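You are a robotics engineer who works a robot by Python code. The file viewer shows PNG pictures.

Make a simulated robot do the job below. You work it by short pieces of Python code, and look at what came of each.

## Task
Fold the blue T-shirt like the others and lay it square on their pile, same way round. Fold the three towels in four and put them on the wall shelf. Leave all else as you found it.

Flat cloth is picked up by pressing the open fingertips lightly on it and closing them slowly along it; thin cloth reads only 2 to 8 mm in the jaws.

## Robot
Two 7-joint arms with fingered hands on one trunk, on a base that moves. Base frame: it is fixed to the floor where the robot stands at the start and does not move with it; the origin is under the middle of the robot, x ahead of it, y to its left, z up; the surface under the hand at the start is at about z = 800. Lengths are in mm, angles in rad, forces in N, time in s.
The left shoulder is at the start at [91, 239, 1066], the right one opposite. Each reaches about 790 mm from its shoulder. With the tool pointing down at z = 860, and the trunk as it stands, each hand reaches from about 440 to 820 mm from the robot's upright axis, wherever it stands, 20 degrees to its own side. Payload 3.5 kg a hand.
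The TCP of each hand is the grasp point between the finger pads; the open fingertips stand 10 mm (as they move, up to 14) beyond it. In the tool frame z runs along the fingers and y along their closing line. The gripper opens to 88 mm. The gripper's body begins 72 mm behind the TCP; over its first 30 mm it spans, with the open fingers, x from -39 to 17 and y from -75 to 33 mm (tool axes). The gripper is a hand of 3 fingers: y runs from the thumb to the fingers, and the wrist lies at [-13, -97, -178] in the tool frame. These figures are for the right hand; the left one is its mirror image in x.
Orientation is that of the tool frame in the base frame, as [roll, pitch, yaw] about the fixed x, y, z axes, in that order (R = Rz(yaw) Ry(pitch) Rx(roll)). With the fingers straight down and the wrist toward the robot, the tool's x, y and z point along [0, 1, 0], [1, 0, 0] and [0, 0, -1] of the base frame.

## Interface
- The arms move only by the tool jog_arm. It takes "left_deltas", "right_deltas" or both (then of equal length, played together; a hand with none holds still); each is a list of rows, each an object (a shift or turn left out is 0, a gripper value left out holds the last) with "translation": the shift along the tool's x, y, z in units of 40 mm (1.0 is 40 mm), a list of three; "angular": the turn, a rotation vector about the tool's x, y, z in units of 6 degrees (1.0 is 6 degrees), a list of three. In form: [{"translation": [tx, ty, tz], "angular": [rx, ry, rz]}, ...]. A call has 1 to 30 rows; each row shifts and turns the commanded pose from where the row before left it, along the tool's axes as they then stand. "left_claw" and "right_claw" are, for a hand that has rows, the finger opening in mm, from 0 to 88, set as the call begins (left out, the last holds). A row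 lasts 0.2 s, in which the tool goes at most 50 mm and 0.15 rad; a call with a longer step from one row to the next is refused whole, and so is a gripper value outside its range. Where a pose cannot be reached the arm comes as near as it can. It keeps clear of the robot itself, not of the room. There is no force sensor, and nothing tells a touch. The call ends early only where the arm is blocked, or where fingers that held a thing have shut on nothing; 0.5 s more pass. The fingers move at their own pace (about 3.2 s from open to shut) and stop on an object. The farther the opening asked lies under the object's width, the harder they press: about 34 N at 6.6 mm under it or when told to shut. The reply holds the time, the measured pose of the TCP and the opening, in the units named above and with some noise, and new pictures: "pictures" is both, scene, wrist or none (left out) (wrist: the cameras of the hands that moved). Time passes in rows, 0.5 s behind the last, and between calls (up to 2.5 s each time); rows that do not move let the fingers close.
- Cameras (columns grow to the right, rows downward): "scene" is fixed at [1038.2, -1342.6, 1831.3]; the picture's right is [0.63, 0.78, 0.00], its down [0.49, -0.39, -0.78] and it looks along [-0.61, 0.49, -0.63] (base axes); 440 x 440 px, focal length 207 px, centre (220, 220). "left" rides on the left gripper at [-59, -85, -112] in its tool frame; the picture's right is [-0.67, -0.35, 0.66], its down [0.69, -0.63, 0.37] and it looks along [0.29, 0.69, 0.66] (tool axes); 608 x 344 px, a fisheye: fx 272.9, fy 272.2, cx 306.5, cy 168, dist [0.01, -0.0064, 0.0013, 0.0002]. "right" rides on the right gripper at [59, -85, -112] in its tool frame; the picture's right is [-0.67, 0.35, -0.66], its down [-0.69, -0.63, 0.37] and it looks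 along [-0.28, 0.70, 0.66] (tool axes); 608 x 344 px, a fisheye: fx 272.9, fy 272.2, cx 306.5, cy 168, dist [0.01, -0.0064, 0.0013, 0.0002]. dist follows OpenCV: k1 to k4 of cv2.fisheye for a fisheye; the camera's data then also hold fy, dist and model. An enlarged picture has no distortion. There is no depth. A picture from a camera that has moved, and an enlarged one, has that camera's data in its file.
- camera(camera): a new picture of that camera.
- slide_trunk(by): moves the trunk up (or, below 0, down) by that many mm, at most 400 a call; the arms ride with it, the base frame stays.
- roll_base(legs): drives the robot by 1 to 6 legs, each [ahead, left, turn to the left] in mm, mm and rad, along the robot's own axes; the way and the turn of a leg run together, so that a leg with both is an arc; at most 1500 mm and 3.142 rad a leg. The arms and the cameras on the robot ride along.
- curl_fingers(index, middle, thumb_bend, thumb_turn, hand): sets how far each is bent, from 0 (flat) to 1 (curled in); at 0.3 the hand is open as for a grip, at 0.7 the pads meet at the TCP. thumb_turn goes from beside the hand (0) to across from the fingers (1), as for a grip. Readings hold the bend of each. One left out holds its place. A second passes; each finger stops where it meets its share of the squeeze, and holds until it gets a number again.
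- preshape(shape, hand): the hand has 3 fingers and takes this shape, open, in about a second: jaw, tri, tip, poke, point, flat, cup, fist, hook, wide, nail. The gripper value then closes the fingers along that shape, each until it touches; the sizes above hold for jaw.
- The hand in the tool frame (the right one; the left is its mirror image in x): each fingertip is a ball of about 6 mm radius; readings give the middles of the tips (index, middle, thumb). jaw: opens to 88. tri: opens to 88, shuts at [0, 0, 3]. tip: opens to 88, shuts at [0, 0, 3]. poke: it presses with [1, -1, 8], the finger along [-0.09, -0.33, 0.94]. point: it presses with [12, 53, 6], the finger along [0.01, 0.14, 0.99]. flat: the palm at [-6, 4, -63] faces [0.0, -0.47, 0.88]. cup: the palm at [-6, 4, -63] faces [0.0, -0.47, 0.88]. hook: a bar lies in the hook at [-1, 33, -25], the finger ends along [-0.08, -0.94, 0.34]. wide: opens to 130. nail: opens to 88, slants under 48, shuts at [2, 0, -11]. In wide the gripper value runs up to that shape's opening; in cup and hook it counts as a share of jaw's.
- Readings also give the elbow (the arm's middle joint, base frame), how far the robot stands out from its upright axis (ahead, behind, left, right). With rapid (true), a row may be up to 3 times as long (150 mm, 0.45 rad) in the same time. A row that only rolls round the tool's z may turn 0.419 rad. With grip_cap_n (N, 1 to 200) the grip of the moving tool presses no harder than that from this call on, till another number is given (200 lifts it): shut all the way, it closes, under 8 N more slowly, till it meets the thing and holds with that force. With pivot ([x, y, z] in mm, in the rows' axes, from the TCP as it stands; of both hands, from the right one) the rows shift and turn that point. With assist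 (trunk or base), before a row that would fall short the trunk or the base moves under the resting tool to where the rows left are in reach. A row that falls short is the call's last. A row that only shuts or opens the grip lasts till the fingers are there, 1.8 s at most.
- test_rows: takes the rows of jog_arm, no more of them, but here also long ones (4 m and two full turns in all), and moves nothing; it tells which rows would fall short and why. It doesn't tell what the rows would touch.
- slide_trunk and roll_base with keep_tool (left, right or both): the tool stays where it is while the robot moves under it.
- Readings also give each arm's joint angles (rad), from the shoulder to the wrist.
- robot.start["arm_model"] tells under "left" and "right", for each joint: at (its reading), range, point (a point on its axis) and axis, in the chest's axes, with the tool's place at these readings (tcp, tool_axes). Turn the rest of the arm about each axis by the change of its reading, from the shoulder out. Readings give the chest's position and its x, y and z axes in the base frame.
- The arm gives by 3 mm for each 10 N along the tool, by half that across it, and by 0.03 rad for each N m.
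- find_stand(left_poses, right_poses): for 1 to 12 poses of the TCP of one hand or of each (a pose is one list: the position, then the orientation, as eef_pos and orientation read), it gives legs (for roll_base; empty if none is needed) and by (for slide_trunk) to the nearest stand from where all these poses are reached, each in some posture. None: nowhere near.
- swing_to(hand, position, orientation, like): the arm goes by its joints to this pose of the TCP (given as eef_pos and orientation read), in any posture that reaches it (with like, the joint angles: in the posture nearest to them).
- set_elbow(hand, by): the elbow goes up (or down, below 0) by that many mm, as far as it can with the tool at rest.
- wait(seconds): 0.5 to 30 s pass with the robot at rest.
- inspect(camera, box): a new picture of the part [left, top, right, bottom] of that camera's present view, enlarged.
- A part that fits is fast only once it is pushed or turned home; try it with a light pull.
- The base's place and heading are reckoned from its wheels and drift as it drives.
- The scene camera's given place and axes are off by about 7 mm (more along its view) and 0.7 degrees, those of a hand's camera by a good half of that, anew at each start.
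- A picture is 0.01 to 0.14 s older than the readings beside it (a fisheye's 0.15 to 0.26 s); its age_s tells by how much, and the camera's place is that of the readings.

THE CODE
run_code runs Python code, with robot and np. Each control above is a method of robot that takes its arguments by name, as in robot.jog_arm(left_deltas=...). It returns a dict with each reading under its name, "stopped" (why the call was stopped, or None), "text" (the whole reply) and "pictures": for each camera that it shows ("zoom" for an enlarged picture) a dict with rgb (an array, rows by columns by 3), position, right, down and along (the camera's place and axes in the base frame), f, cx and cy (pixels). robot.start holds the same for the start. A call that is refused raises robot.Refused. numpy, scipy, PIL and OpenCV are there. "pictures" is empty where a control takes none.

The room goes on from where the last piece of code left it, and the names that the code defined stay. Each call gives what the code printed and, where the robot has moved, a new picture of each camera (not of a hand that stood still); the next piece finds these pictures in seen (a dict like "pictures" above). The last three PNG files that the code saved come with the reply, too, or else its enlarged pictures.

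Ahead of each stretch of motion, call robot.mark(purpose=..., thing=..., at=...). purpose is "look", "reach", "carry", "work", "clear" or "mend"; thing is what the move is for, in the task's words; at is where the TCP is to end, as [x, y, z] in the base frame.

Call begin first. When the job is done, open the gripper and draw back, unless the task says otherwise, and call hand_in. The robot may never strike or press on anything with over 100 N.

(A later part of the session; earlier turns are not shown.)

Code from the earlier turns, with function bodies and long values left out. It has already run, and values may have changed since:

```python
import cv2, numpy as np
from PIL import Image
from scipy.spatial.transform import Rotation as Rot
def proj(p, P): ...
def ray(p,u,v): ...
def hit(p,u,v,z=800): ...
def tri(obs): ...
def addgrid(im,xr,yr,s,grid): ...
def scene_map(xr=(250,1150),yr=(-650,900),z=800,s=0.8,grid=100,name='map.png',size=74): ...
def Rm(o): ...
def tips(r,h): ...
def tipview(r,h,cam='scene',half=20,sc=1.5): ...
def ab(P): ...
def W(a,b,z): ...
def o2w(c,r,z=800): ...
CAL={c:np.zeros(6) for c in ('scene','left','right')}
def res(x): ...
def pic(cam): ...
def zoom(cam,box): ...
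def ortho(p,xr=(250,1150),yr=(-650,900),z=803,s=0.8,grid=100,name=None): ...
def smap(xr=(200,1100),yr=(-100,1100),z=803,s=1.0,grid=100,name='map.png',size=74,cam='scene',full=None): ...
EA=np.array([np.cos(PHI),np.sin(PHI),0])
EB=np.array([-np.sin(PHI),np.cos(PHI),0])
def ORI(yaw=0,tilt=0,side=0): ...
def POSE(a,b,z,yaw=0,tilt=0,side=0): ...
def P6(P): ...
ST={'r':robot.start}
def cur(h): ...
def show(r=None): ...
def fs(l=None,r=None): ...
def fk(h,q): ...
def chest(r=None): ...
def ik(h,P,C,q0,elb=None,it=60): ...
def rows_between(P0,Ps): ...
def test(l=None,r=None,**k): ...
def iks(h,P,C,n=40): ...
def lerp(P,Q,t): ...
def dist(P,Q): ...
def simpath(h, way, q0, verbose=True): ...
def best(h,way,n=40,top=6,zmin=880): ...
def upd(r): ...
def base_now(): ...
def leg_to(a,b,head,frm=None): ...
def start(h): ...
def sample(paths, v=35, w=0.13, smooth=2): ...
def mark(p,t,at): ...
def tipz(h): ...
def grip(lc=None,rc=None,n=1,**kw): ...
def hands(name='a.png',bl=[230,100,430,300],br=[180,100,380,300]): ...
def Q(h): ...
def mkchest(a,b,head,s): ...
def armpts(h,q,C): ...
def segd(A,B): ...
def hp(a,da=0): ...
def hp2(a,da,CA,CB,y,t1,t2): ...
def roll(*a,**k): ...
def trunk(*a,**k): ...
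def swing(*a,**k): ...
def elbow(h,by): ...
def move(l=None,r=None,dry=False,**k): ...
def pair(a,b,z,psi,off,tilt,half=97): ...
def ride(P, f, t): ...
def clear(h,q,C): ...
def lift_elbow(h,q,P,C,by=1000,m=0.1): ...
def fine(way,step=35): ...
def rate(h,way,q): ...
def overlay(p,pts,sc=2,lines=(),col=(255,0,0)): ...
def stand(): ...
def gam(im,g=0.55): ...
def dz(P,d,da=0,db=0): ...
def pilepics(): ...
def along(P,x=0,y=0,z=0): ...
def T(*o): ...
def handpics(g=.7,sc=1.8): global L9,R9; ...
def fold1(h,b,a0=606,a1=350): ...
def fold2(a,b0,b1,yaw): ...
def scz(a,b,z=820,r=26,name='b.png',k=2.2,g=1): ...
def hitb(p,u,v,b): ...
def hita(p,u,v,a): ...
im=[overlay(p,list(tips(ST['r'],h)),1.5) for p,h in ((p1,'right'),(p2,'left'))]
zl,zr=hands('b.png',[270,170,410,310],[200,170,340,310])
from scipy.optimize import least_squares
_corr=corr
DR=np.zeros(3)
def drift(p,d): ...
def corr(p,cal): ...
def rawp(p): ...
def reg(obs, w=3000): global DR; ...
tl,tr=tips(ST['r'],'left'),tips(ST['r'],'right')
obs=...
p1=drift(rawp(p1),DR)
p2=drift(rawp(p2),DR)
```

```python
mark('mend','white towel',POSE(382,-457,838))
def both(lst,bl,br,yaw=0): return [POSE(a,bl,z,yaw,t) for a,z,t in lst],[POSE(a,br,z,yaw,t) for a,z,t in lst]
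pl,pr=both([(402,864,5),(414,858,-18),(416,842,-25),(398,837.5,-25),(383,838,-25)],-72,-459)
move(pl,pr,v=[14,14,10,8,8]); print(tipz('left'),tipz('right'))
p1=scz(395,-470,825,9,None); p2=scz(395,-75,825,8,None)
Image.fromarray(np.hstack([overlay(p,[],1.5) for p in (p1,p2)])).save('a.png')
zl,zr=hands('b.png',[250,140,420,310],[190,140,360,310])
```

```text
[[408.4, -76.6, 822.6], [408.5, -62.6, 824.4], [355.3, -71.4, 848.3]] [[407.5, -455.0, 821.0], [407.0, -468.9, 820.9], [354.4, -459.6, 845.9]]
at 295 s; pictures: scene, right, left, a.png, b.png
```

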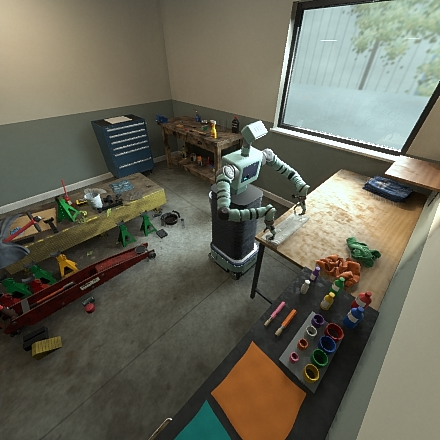

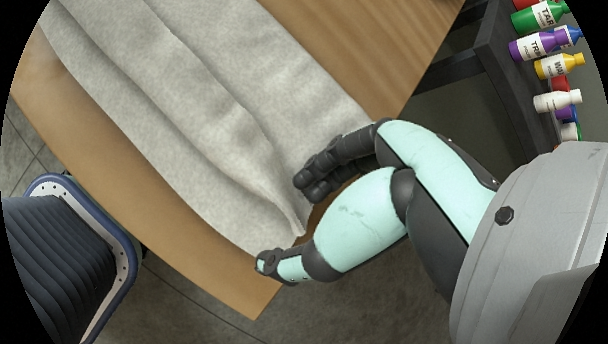

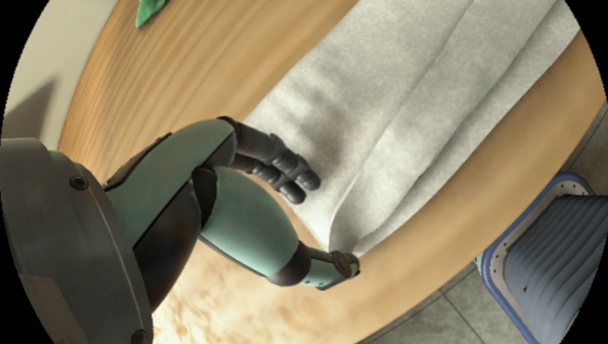

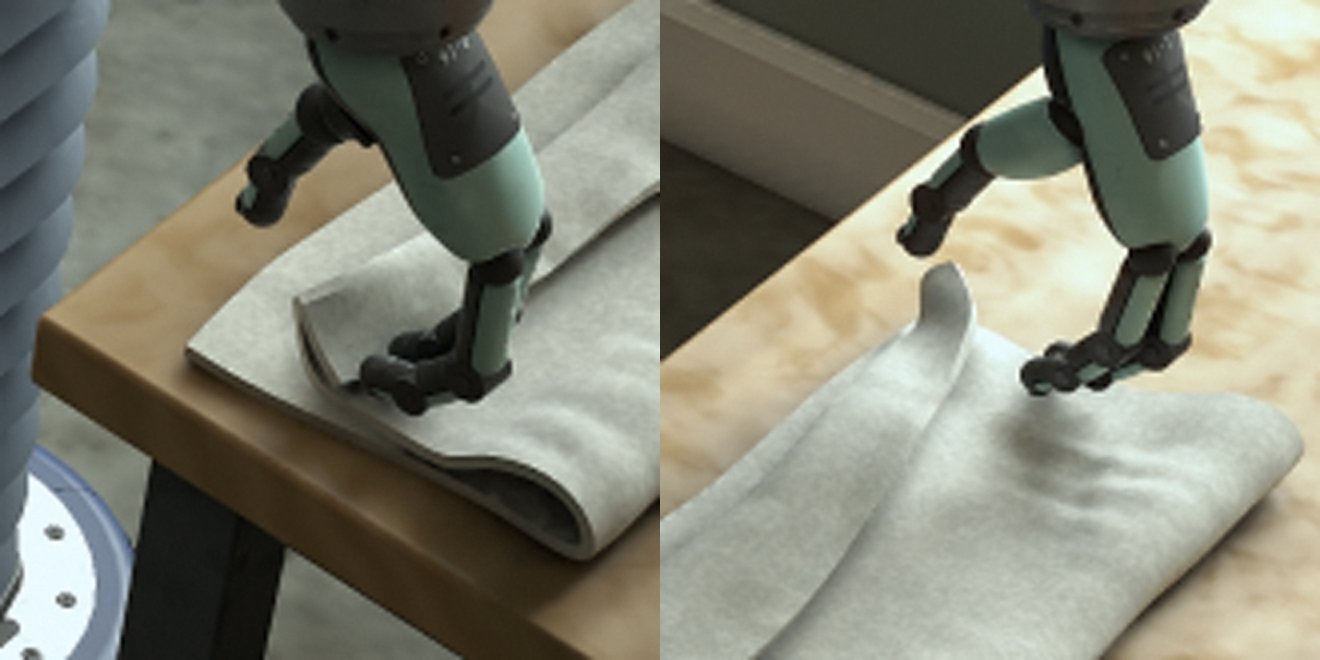

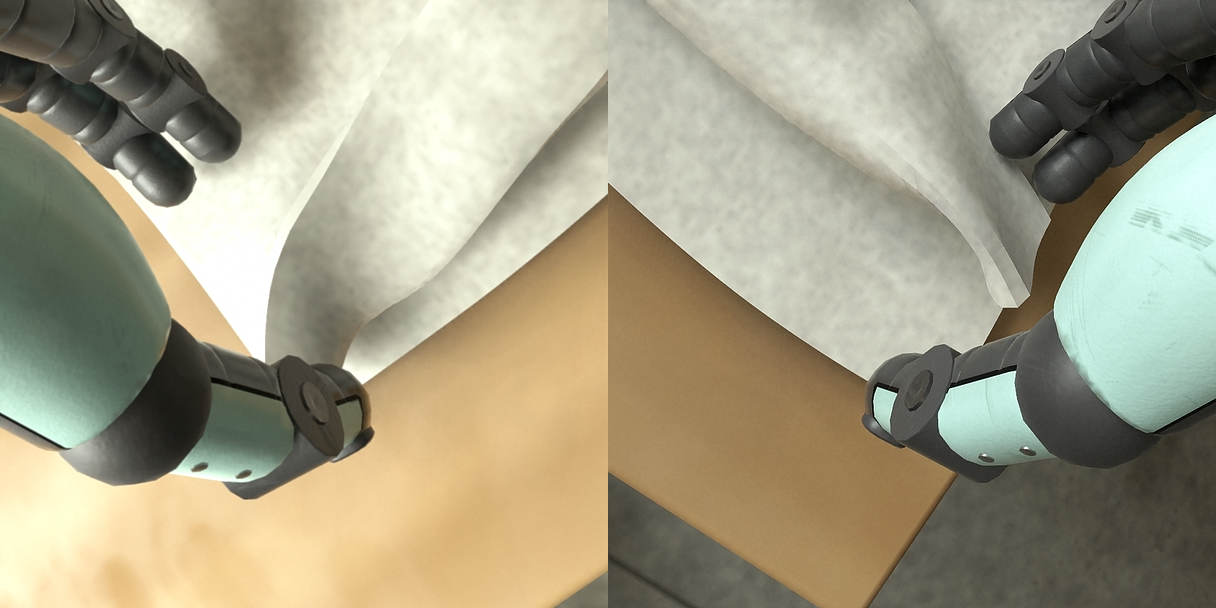

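```python
print('R crease',T((p1,298/1.5,298/1.5),(zr,408,303)),'band corner',T((p1,335/1.5,392/1.5),(zr,442,220)))
print('R low corner',T((p1,187/1.5,348/1.5),(zr,345,370)), ab(hit(p1,187/1.5,348/1.5,807)).round())
L9=pic('left');R9=pic('right')
a_=smap((330,520),(-520,-380),812,4,20,None,size=100,cam='right',full=R9)
b_=smap((330,520),(-150,-10),812,4,20,None,size=100,cam='left',full=L9)
Image.fromarray(np.hstack([b_,a_])).save('a.png')
p3=scz(400,-475,820,5,None)
Image.fromarray(overlay(p3,[W(a,-480,z) for a in (390,400,410,420) for z in (810,820,830,840)],2)).save('b.png')
```

```text
R crease ([376.0, -470.0, 834.0], 0.4) band corner ([397.0, -475.0, 814.0], 0.2)
R low corner ([357.0, -484.0, 806.0], 4.9) [ 353. -486.  807.]
at 295 s; pictures: a.png, b.png
```

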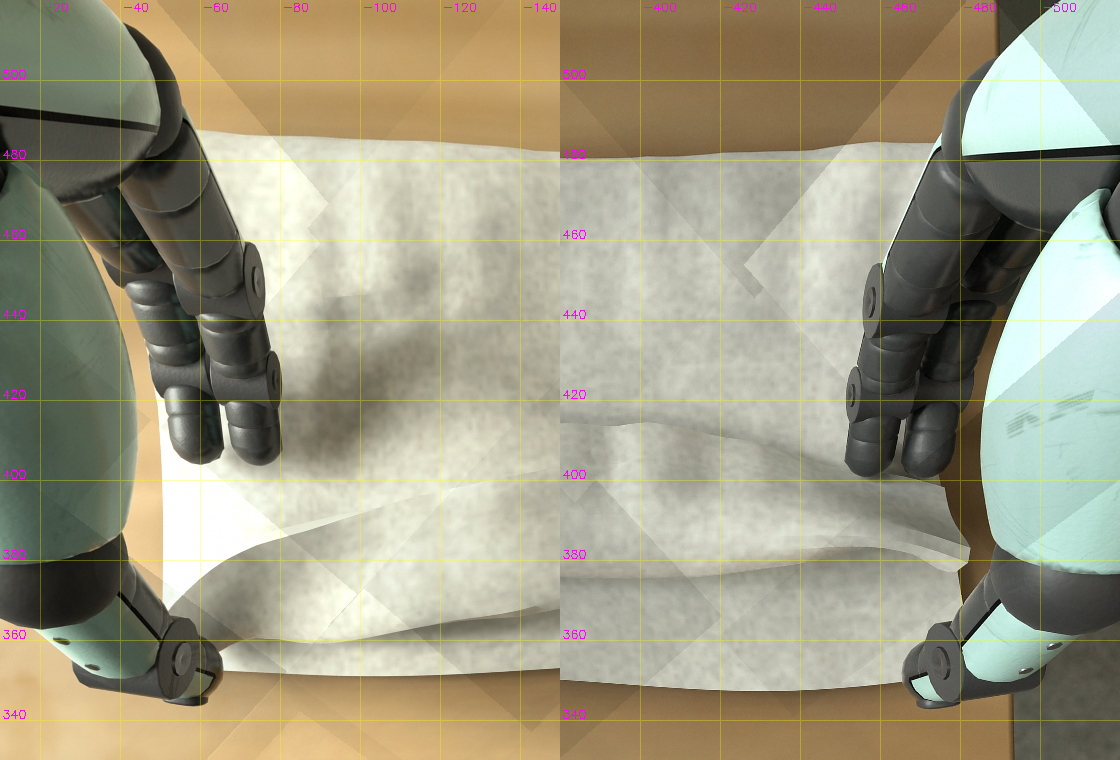

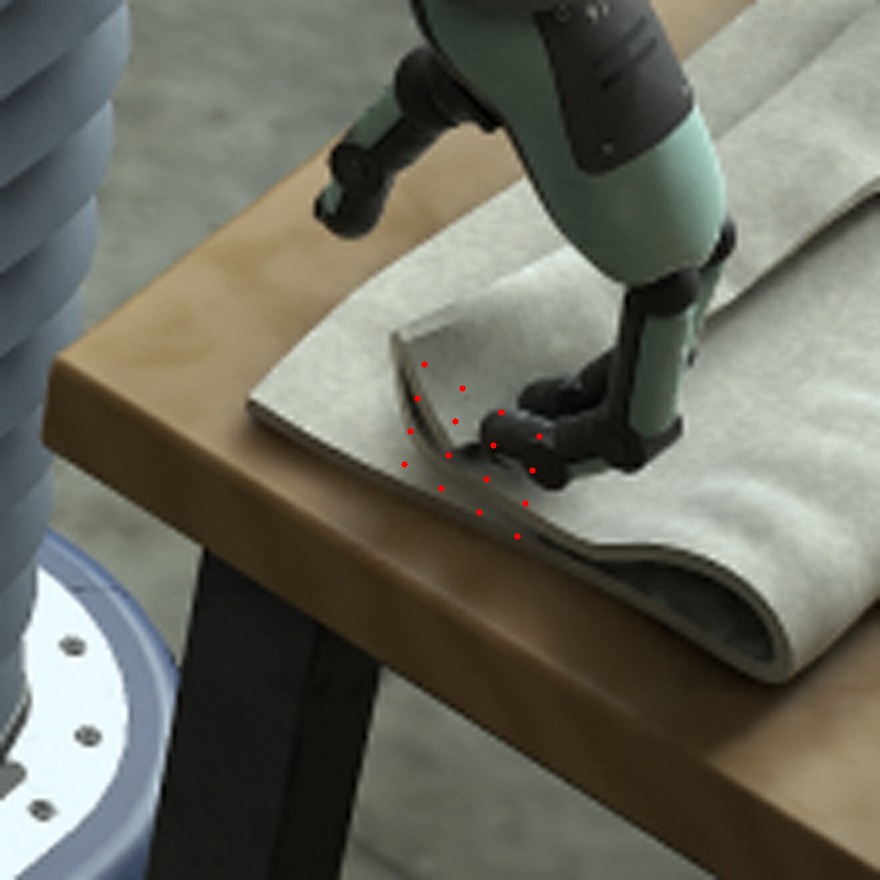

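```python
move([POSE(372,-72,836,0,-22),POSE(361,-72,836,0,-18)],[POSE(398,-452,838,0,-25),POSE(404,-447,833,0,-25)],v=8,hold=1); print(tipz('left'),tipz('right'))
p1=scz(400,-455,825,8,None); p2=scz(385,-75,825,8,None)
Image.fromarray(np.hstack([overlay(p,[],1.5) for p in (p1,p2)])).save('a.png')
zl,zr=hands('b.png',[250,140,420,310],[190,140,360,310])
```

```text
[[387.6, -76.6, 824.1], [387.5, -62.6, 825.8], [331.8, -71.5, 843.4]] [[428.5, -443.6, 816.6], [428.1, -457.5, 816.5], [375.4, -448.3, 841.5]]
at 297 s; pictures: scene, right, left, a.png, b.png
```

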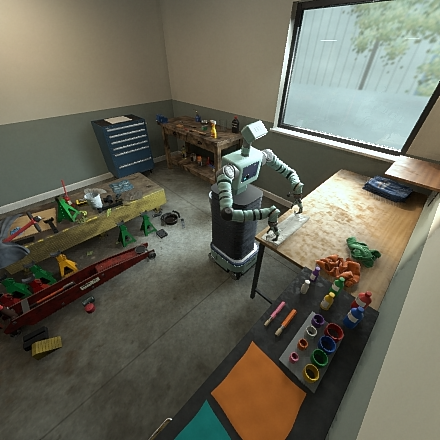

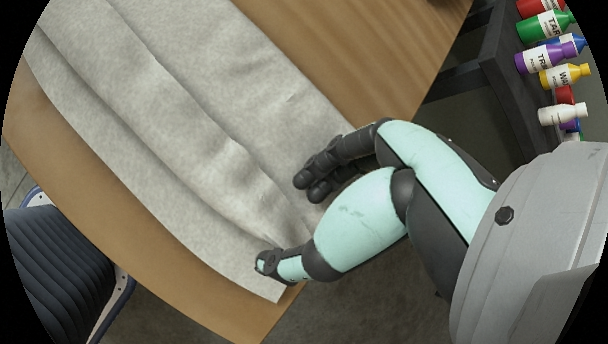

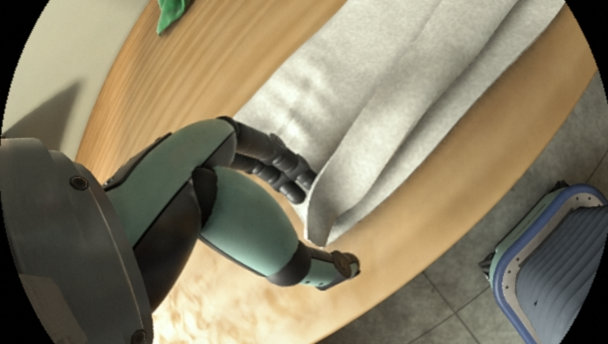

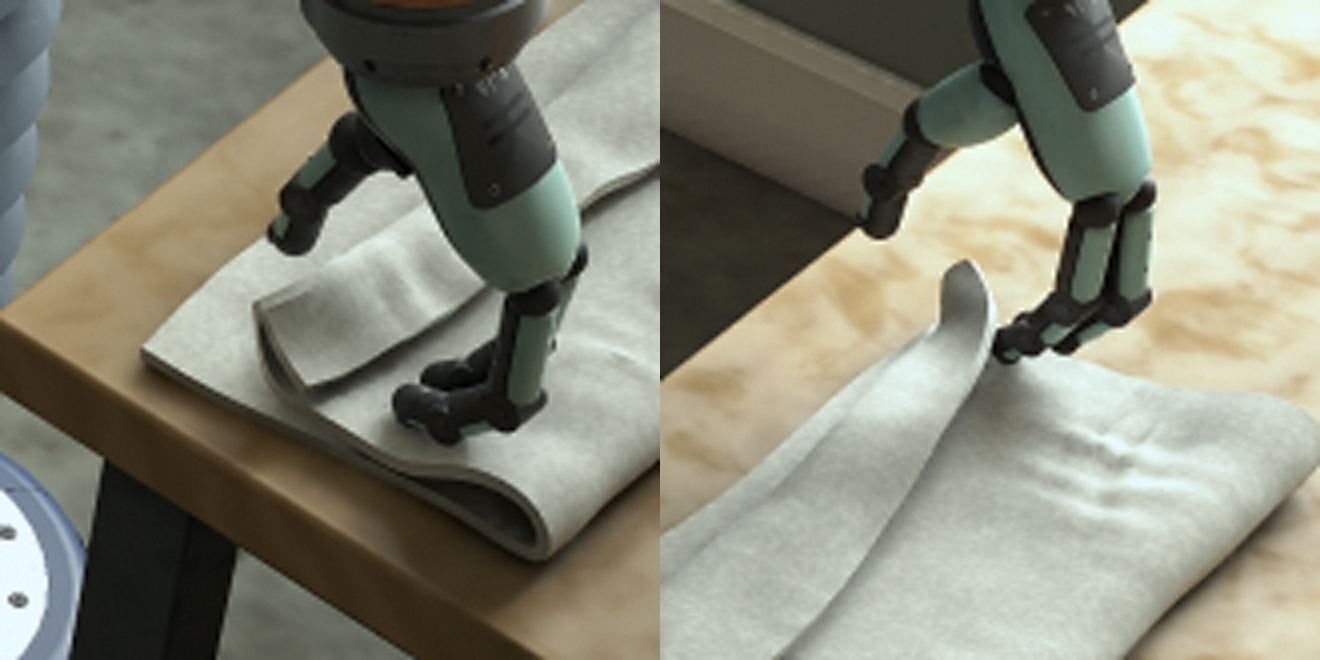

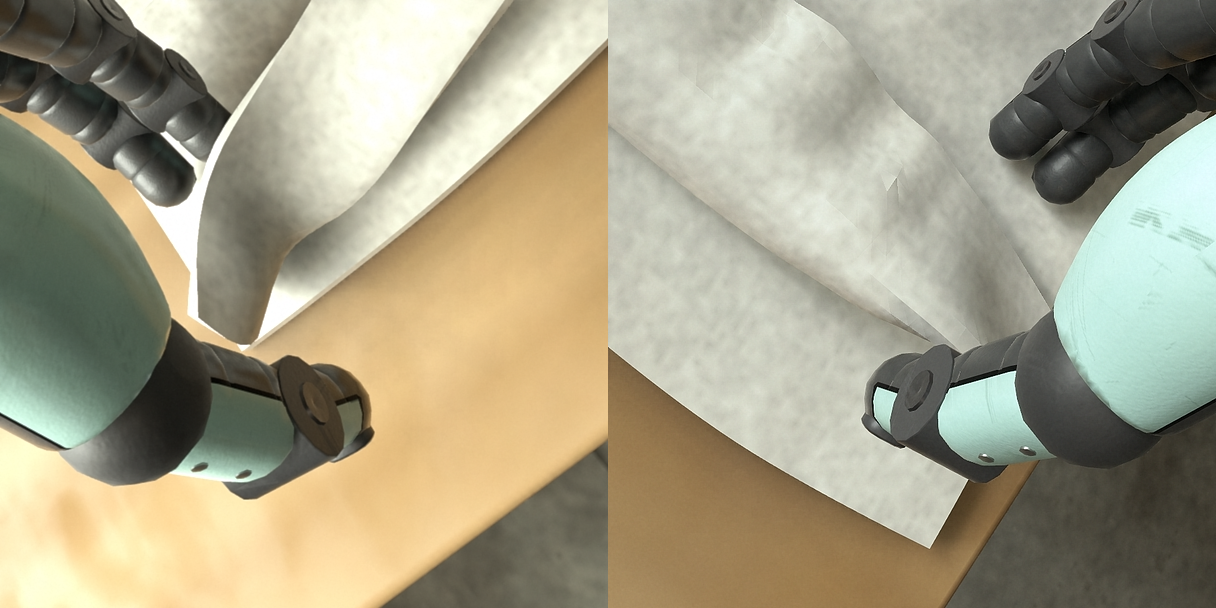

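```python
move(r=[POSE(400,-450,829,0,-22),POSE(385,-452,828.5,0,-22),POSE(368,-453,829,0,-22)],v=6); print(tipz('right'))
p1=scz(395,-455,825,8,None)
zr=zoom('right',[190,140,360,310])
Image.fromarray(np.hstack([overlay(p1,[],608/440),zr['rgb']])).save('a.png')
```

```text
[[393.3, -448.5, 814.2], [393.3, -465.4, 813.9], [338.8, -454.7, 836.3]]
at 299 s; pictures: scene, right, a.png
```

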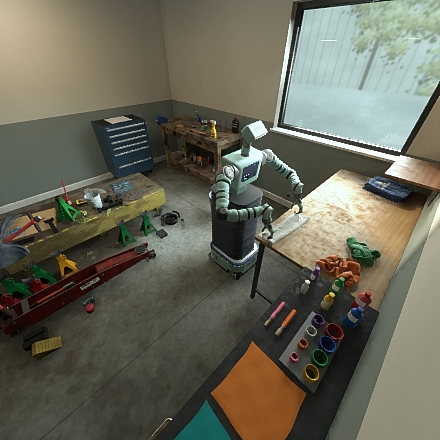

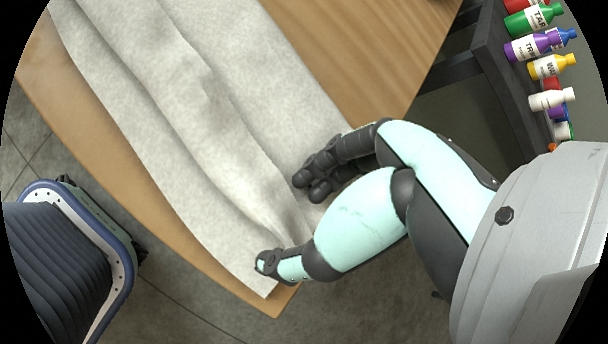

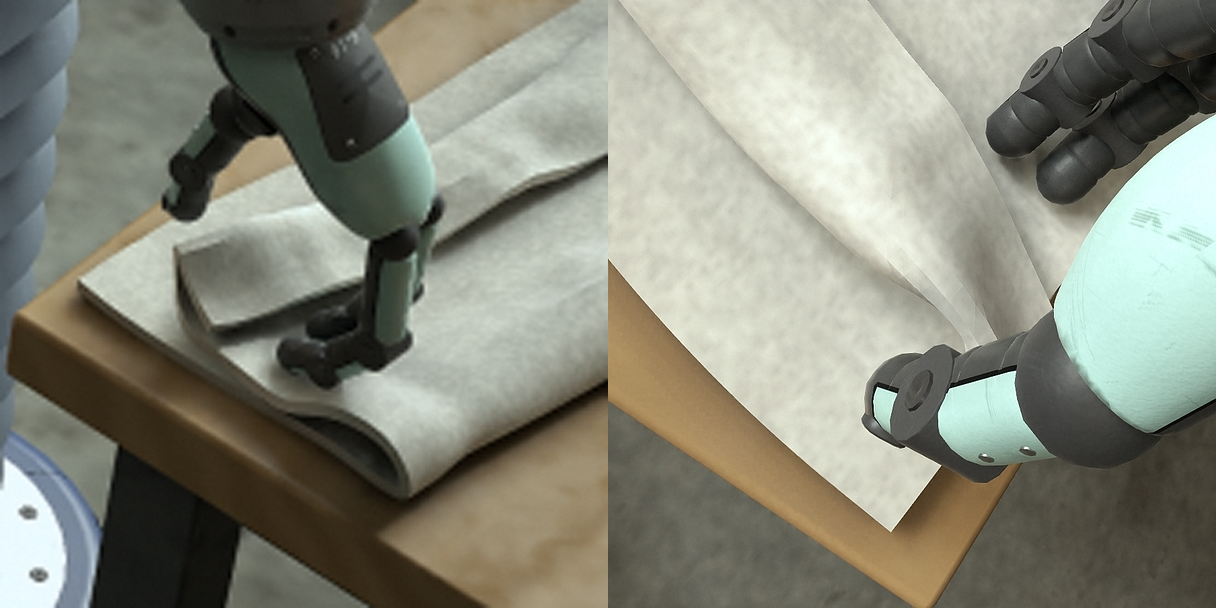

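```python
m=smap((270,560),(-540,0),z=808,s=2,grid=50,name='a.png',size=60)
scz(400,-270);
print('R crease',T((p1,177/1.382,250/1.382),(zr,980-608,345)),'band corner',T((p1,218/1.382,330/1.382),(zr,1053-608,305)))
```

```text
R crease ([348.0, -464.0, 829.0], 3.5) band corner ([369.0, -476.0, 818.0], 1.2)
at 299 s; pictures: a.png, b.png
```

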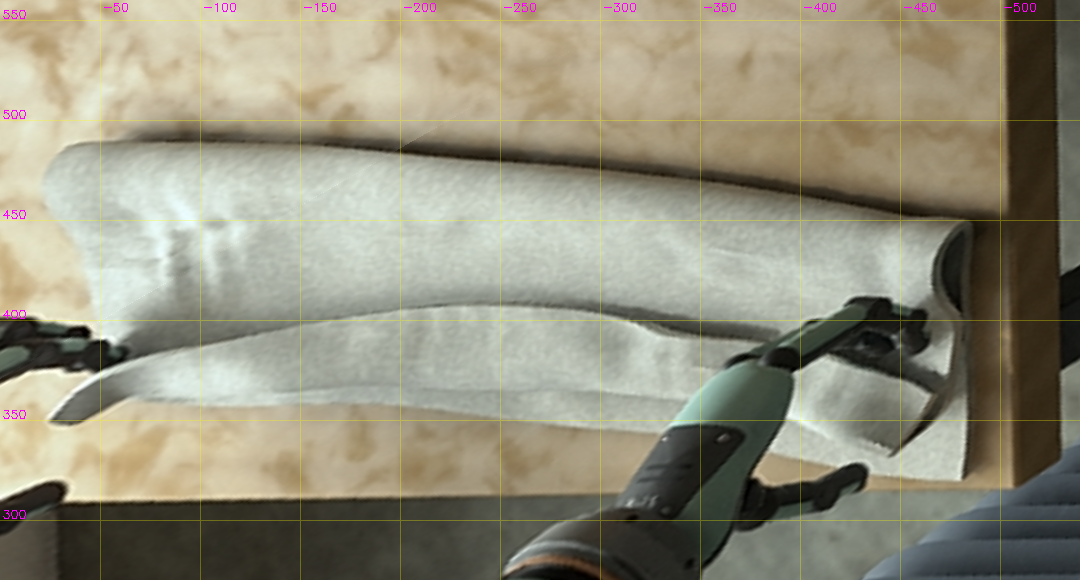

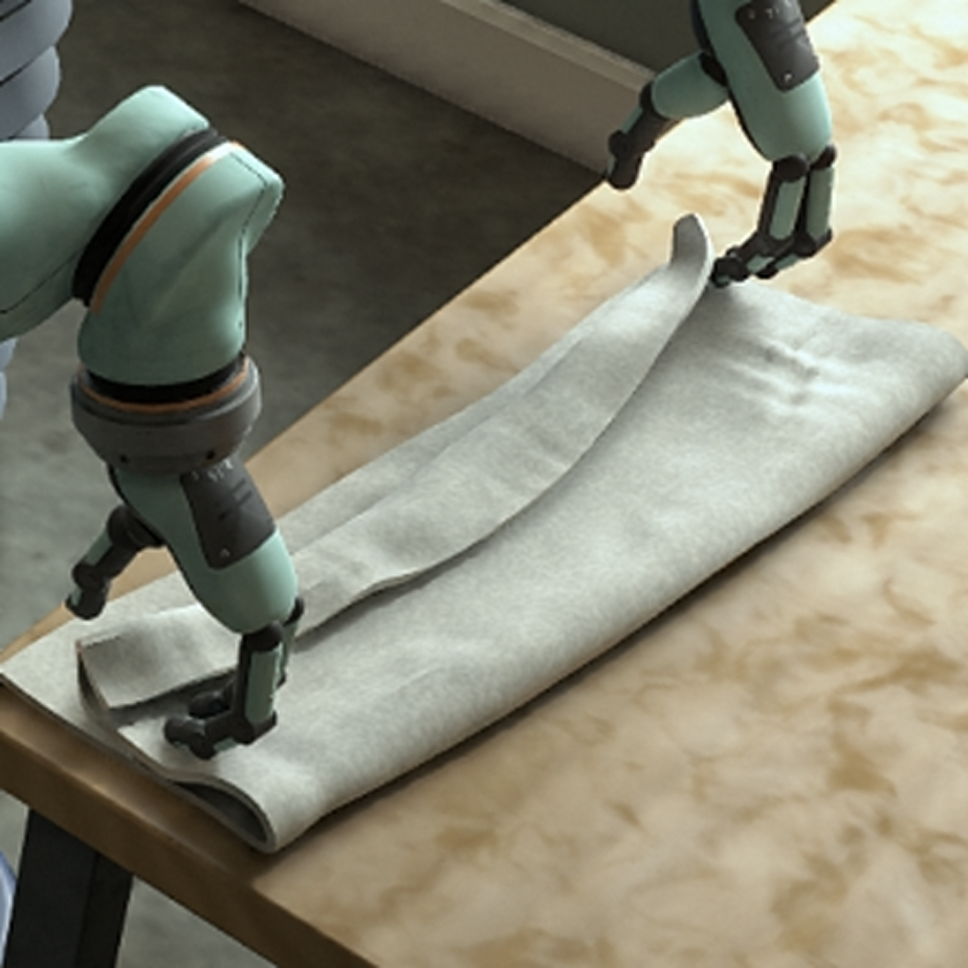

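```python
move(r=[POSE(401,-453,829,0,-22),POSE(402,-448,834,0,-20)],v=[9,4],hold=1); print(tipz('right'))
m=smap((270,560),(-540,0),z=808,s=2,grid=50,name='b.png',size=60)
p1=scz(405,-445,825,8,None)
zr=zoom('right',[190,140,360,310])
Image.fromarray(np.hstack([overlay(p1,[],608/440),zr['rgb']])).save('a.png')
```

```text
[[427.7, -445.7, 820.0], [427.2, -459.8, 819.9], [372.8, -449.4, 840.4]]
at 300 s; pictures: scene, right, b.png, a.png
```

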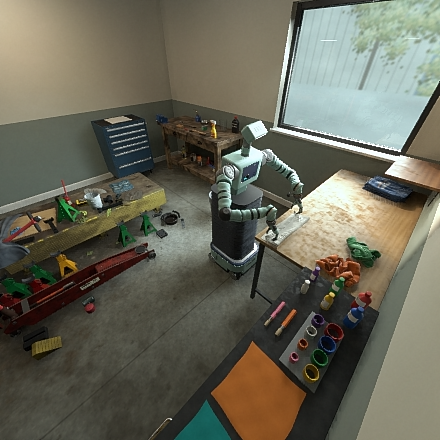

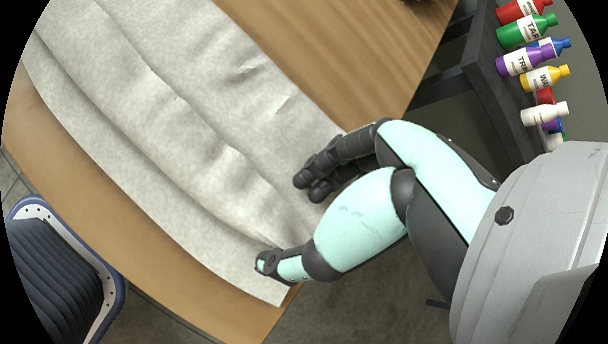

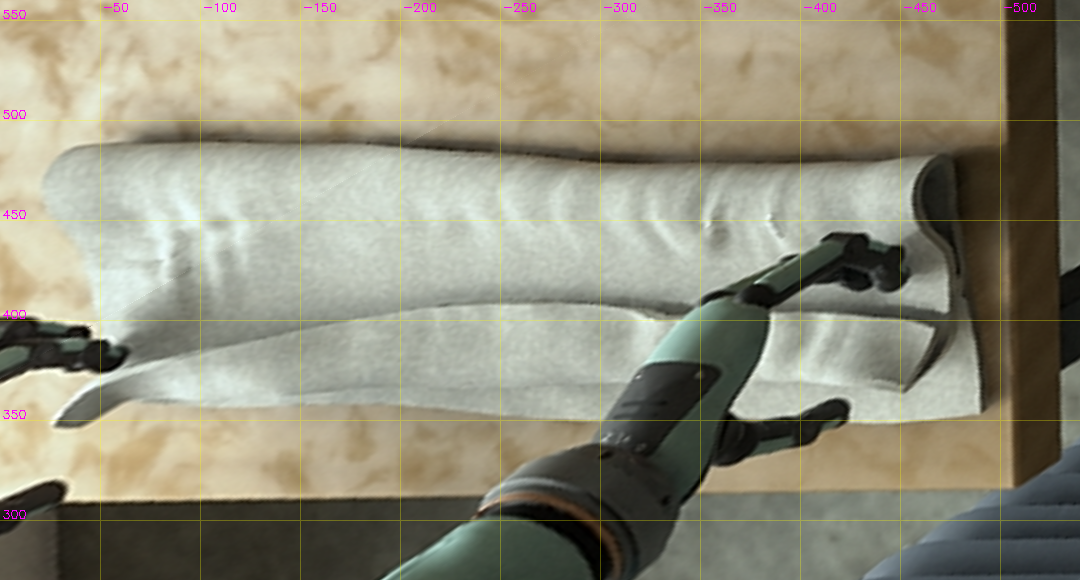

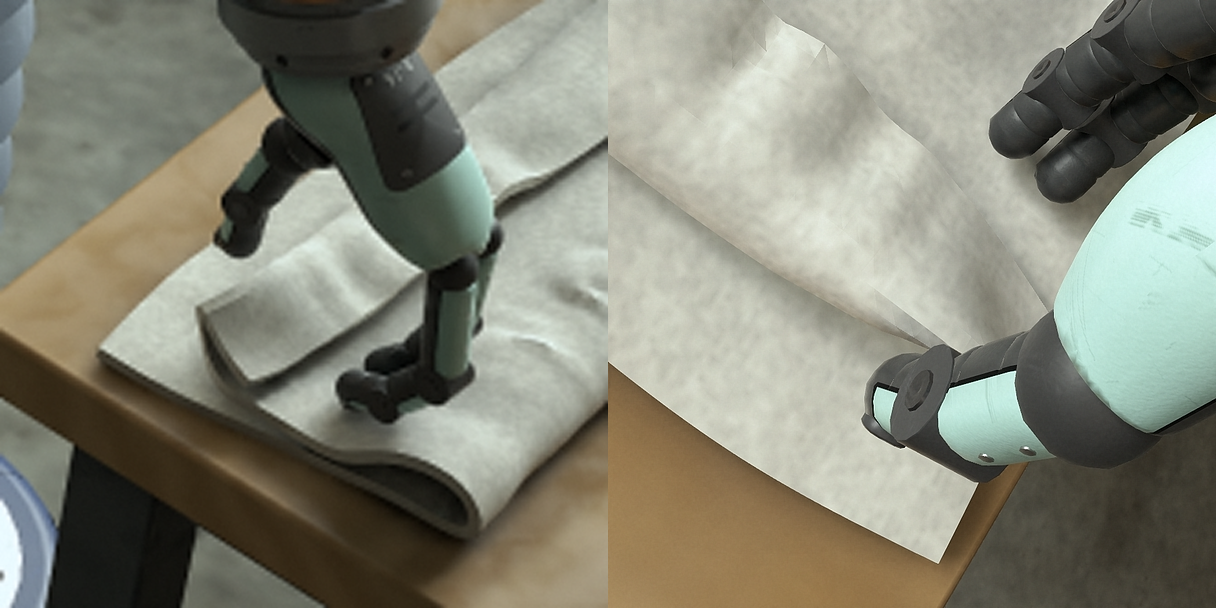

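```python
move(l=[POSE(371,-70,834,0,-10)],v=1.5,hold=2,lc=0,grip_cap_n=12); print(tipz('left'),ST['r']['left_grip_width'])
move(l=[POSE(365,-70,850,0,10),POSE(358,-69,862,0,30)],v=8,w=.1)
scz(400,-270); zl=zoom('left',[250,100,470,320]); Image.fromarray(zl['rgb']).save('a.png')
```

```text
[[377.0, -74.9, 828.0], [371.8, -60.6, 829.1], [362.8, -69.9, 831.8]] 0.0
at 305 s; pictures: scene, left, b.png, a.png
```

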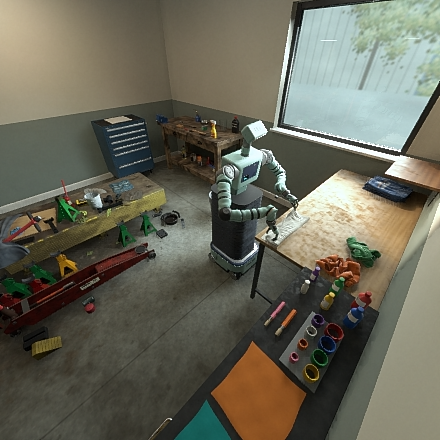

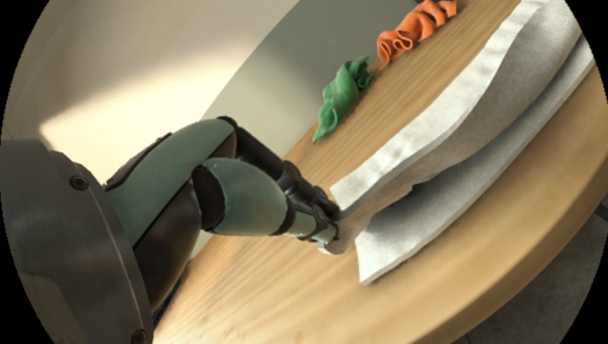

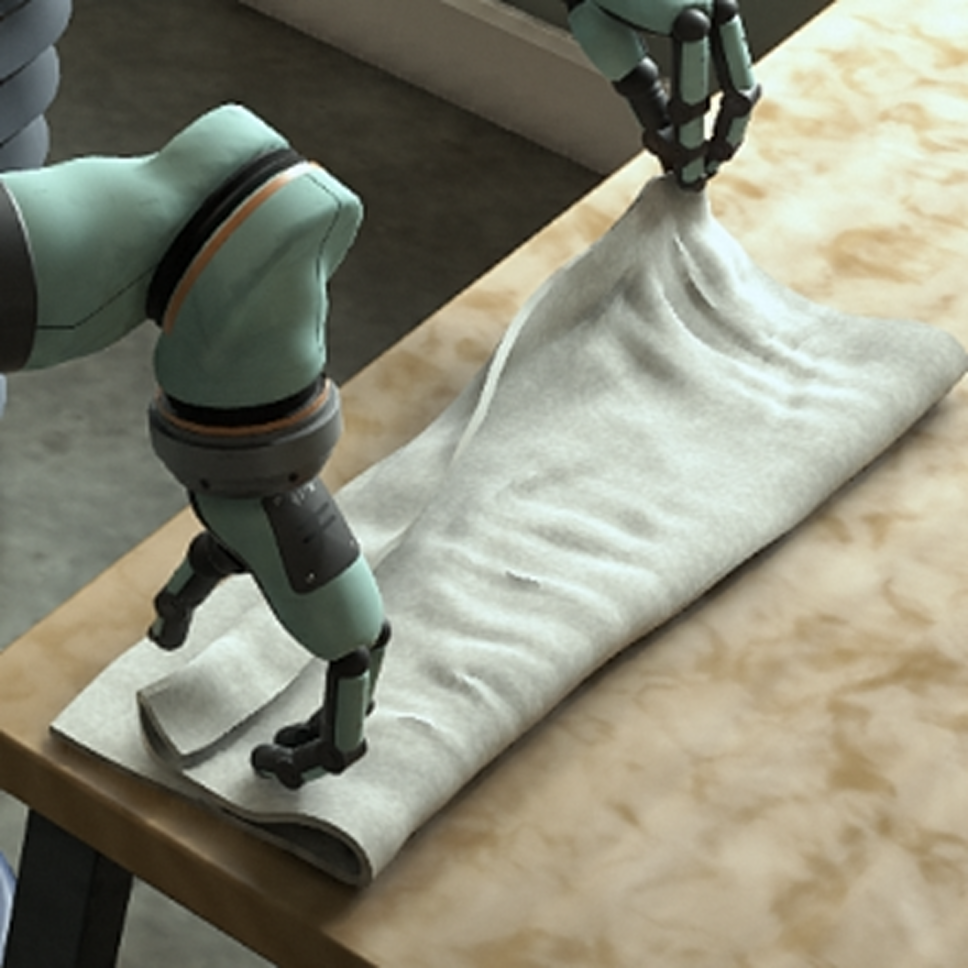

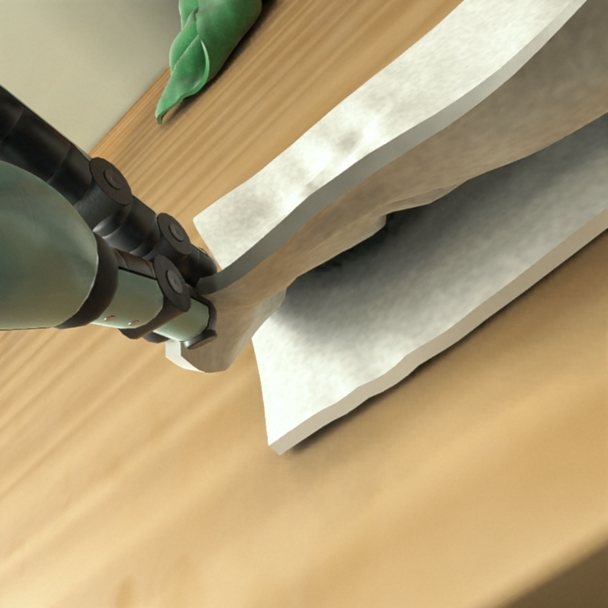

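```python
R9=pic('right'); zr=zoom('right',[60,20,380,340]); Image.fromarray(gam(cv2.resize(zr['rgb'],None,fx=1.5,fy=1.5,interpolation=cv2.INTER_CUBIC),1.5)).save('a.png')
a_=smap((320,500),(-500,-180),812,3,20,None,size=120,cam='right',full=R9)
b_=smap((320,500),(-500,-180),812,3,20,None,size=30)
Image.fromarray(gam(np.vstack([a_,b_]),1.5)).save('b.png')
```

```text
at 305 s; pictures: a.png, b.png
```

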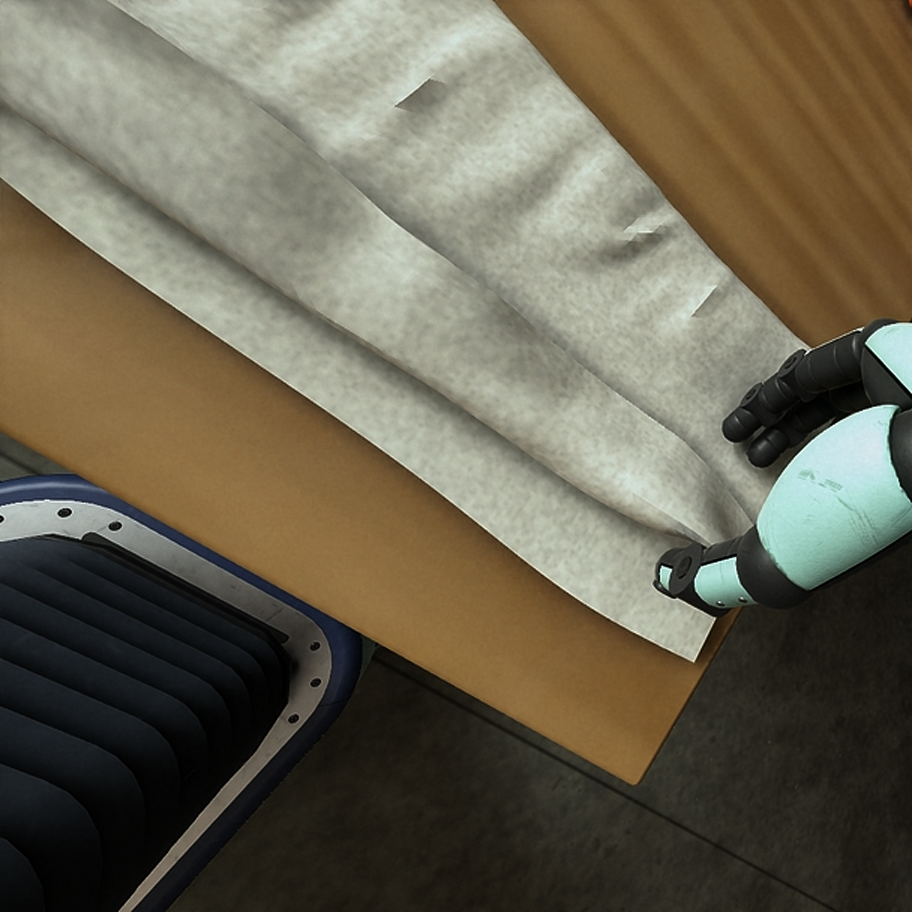

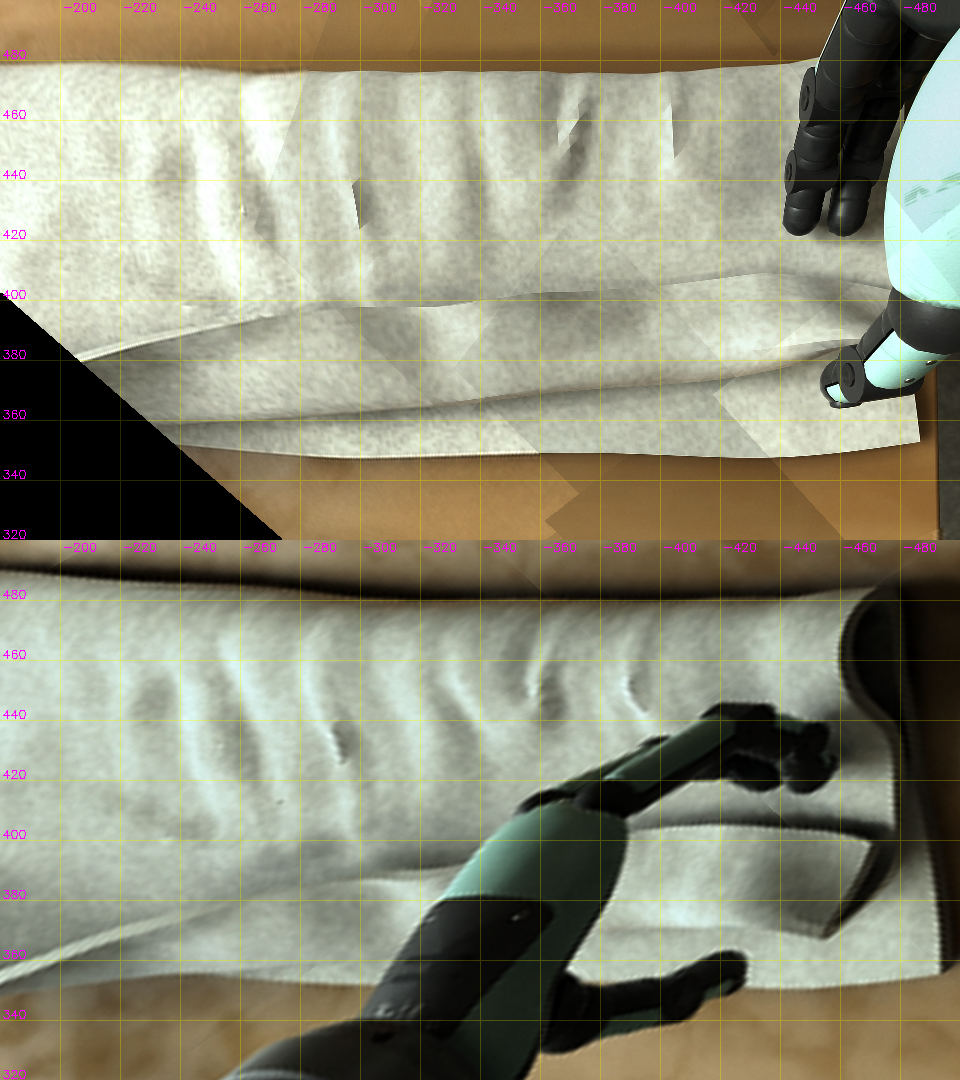

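```python
move(r=[POSE(398,-400,850,0,-18),POSE(395,-315,846,0,-18),POSE(392,-310,833,0,-18),POSE(360,-312,832,0,-16)],v=[20,25,8,9]); print(tipz('right'))
zr0=zoom('right',[190,140,360,310])
move(r=[POSE(357,-370,833,0,-14),POSE(360,-420,833,0,-14),POSE(362,-452,833,0,-14)],v=14); print(tipz('right'))
zr=zoom('right',[190,140,360,310]); Image.fromarray(np.hstack([zr0['rgb'],zr['rgb']])).save('a.png'); scz(400,-270);
```

```text
[[386.8, -309.9, 820.2], [386.3, -324.0, 820.1], [330.5, -313.6, 836.3]]
[[388.5, -449.4, 821.8], [388.1, -463.5, 821.6], [331.7, -453.2, 836.1]]
at 311 s; pictures: scene, right, a.png, b.png
```

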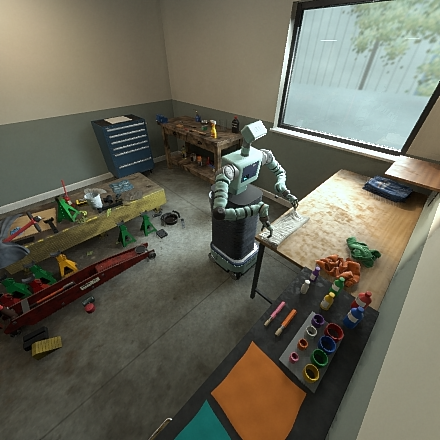

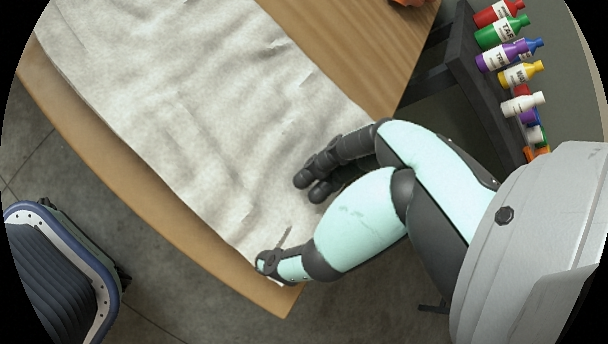

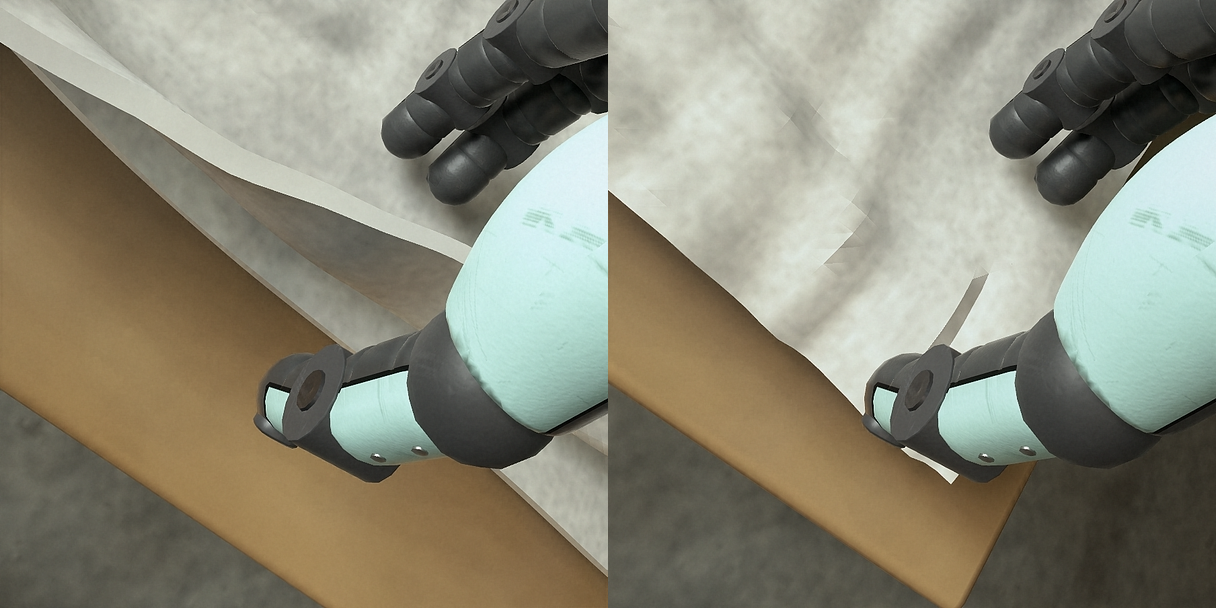

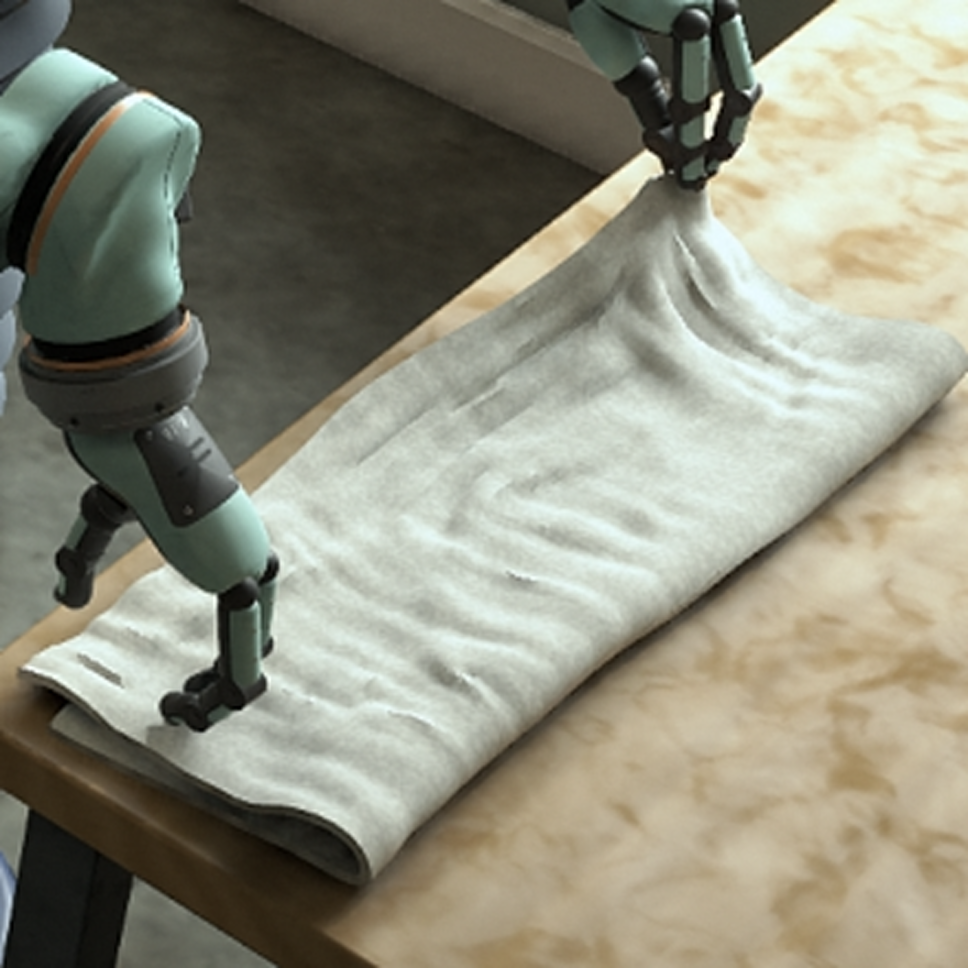

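```python
mark('work','white towel',POSE(357,-71,826))
move(l=[POSE(357,-70,842,0,36),POSE(358,-71,825,0,40)],r=[POSE(362,-456,865,0,-8),POSE(375,-500,905,0,5)],v=[14,16])
mark('clear','white towel',POSE(340,-75,880))
move(l=[POSE(350,-71,834,0,38),POSE(335,-74,850,0,30),POSE(345,-95,900,-10,20)],r=[POSE(380,-540,925,0,10),POSE(385,-600,945,0,15),POSE(385,-680,960,0,20)],v=[12,20,28],lc=40)
show()
m=smap((270,560),(-540,0),z=810,s=2,grid=50,name='a.png',size=60); scz(400,-270);
```

```text
left tcp [344.8 -94.8 900.6] zdir [ 0.33 -0.06 -0.94] ydir [ 0.93 -0.16  0.34] w 39.4 elbow [ 69. 197. 982.] q [0.4, 0.93, -0.68, 2.44, 0.53, -1.52, 1.47]
right tcp [ 384.8 -682.   957.7] zdir [ 0.34  0.   -0.94] ydir [0.94 0.   0.34] w 46.5 elbow [  21. -790. 1265.] q [0.13, 1.98, -0.53, 2.19, 0.19, -0.52, 2.03]
base [ -73. -266.] 1.3 chest [ -65. -270. 1164.] bow 7.1 trunk [-241.0, 214.0] t 315.1 stopped None
at 315 s; pictures: scene, right, left, a.png, b.png
```

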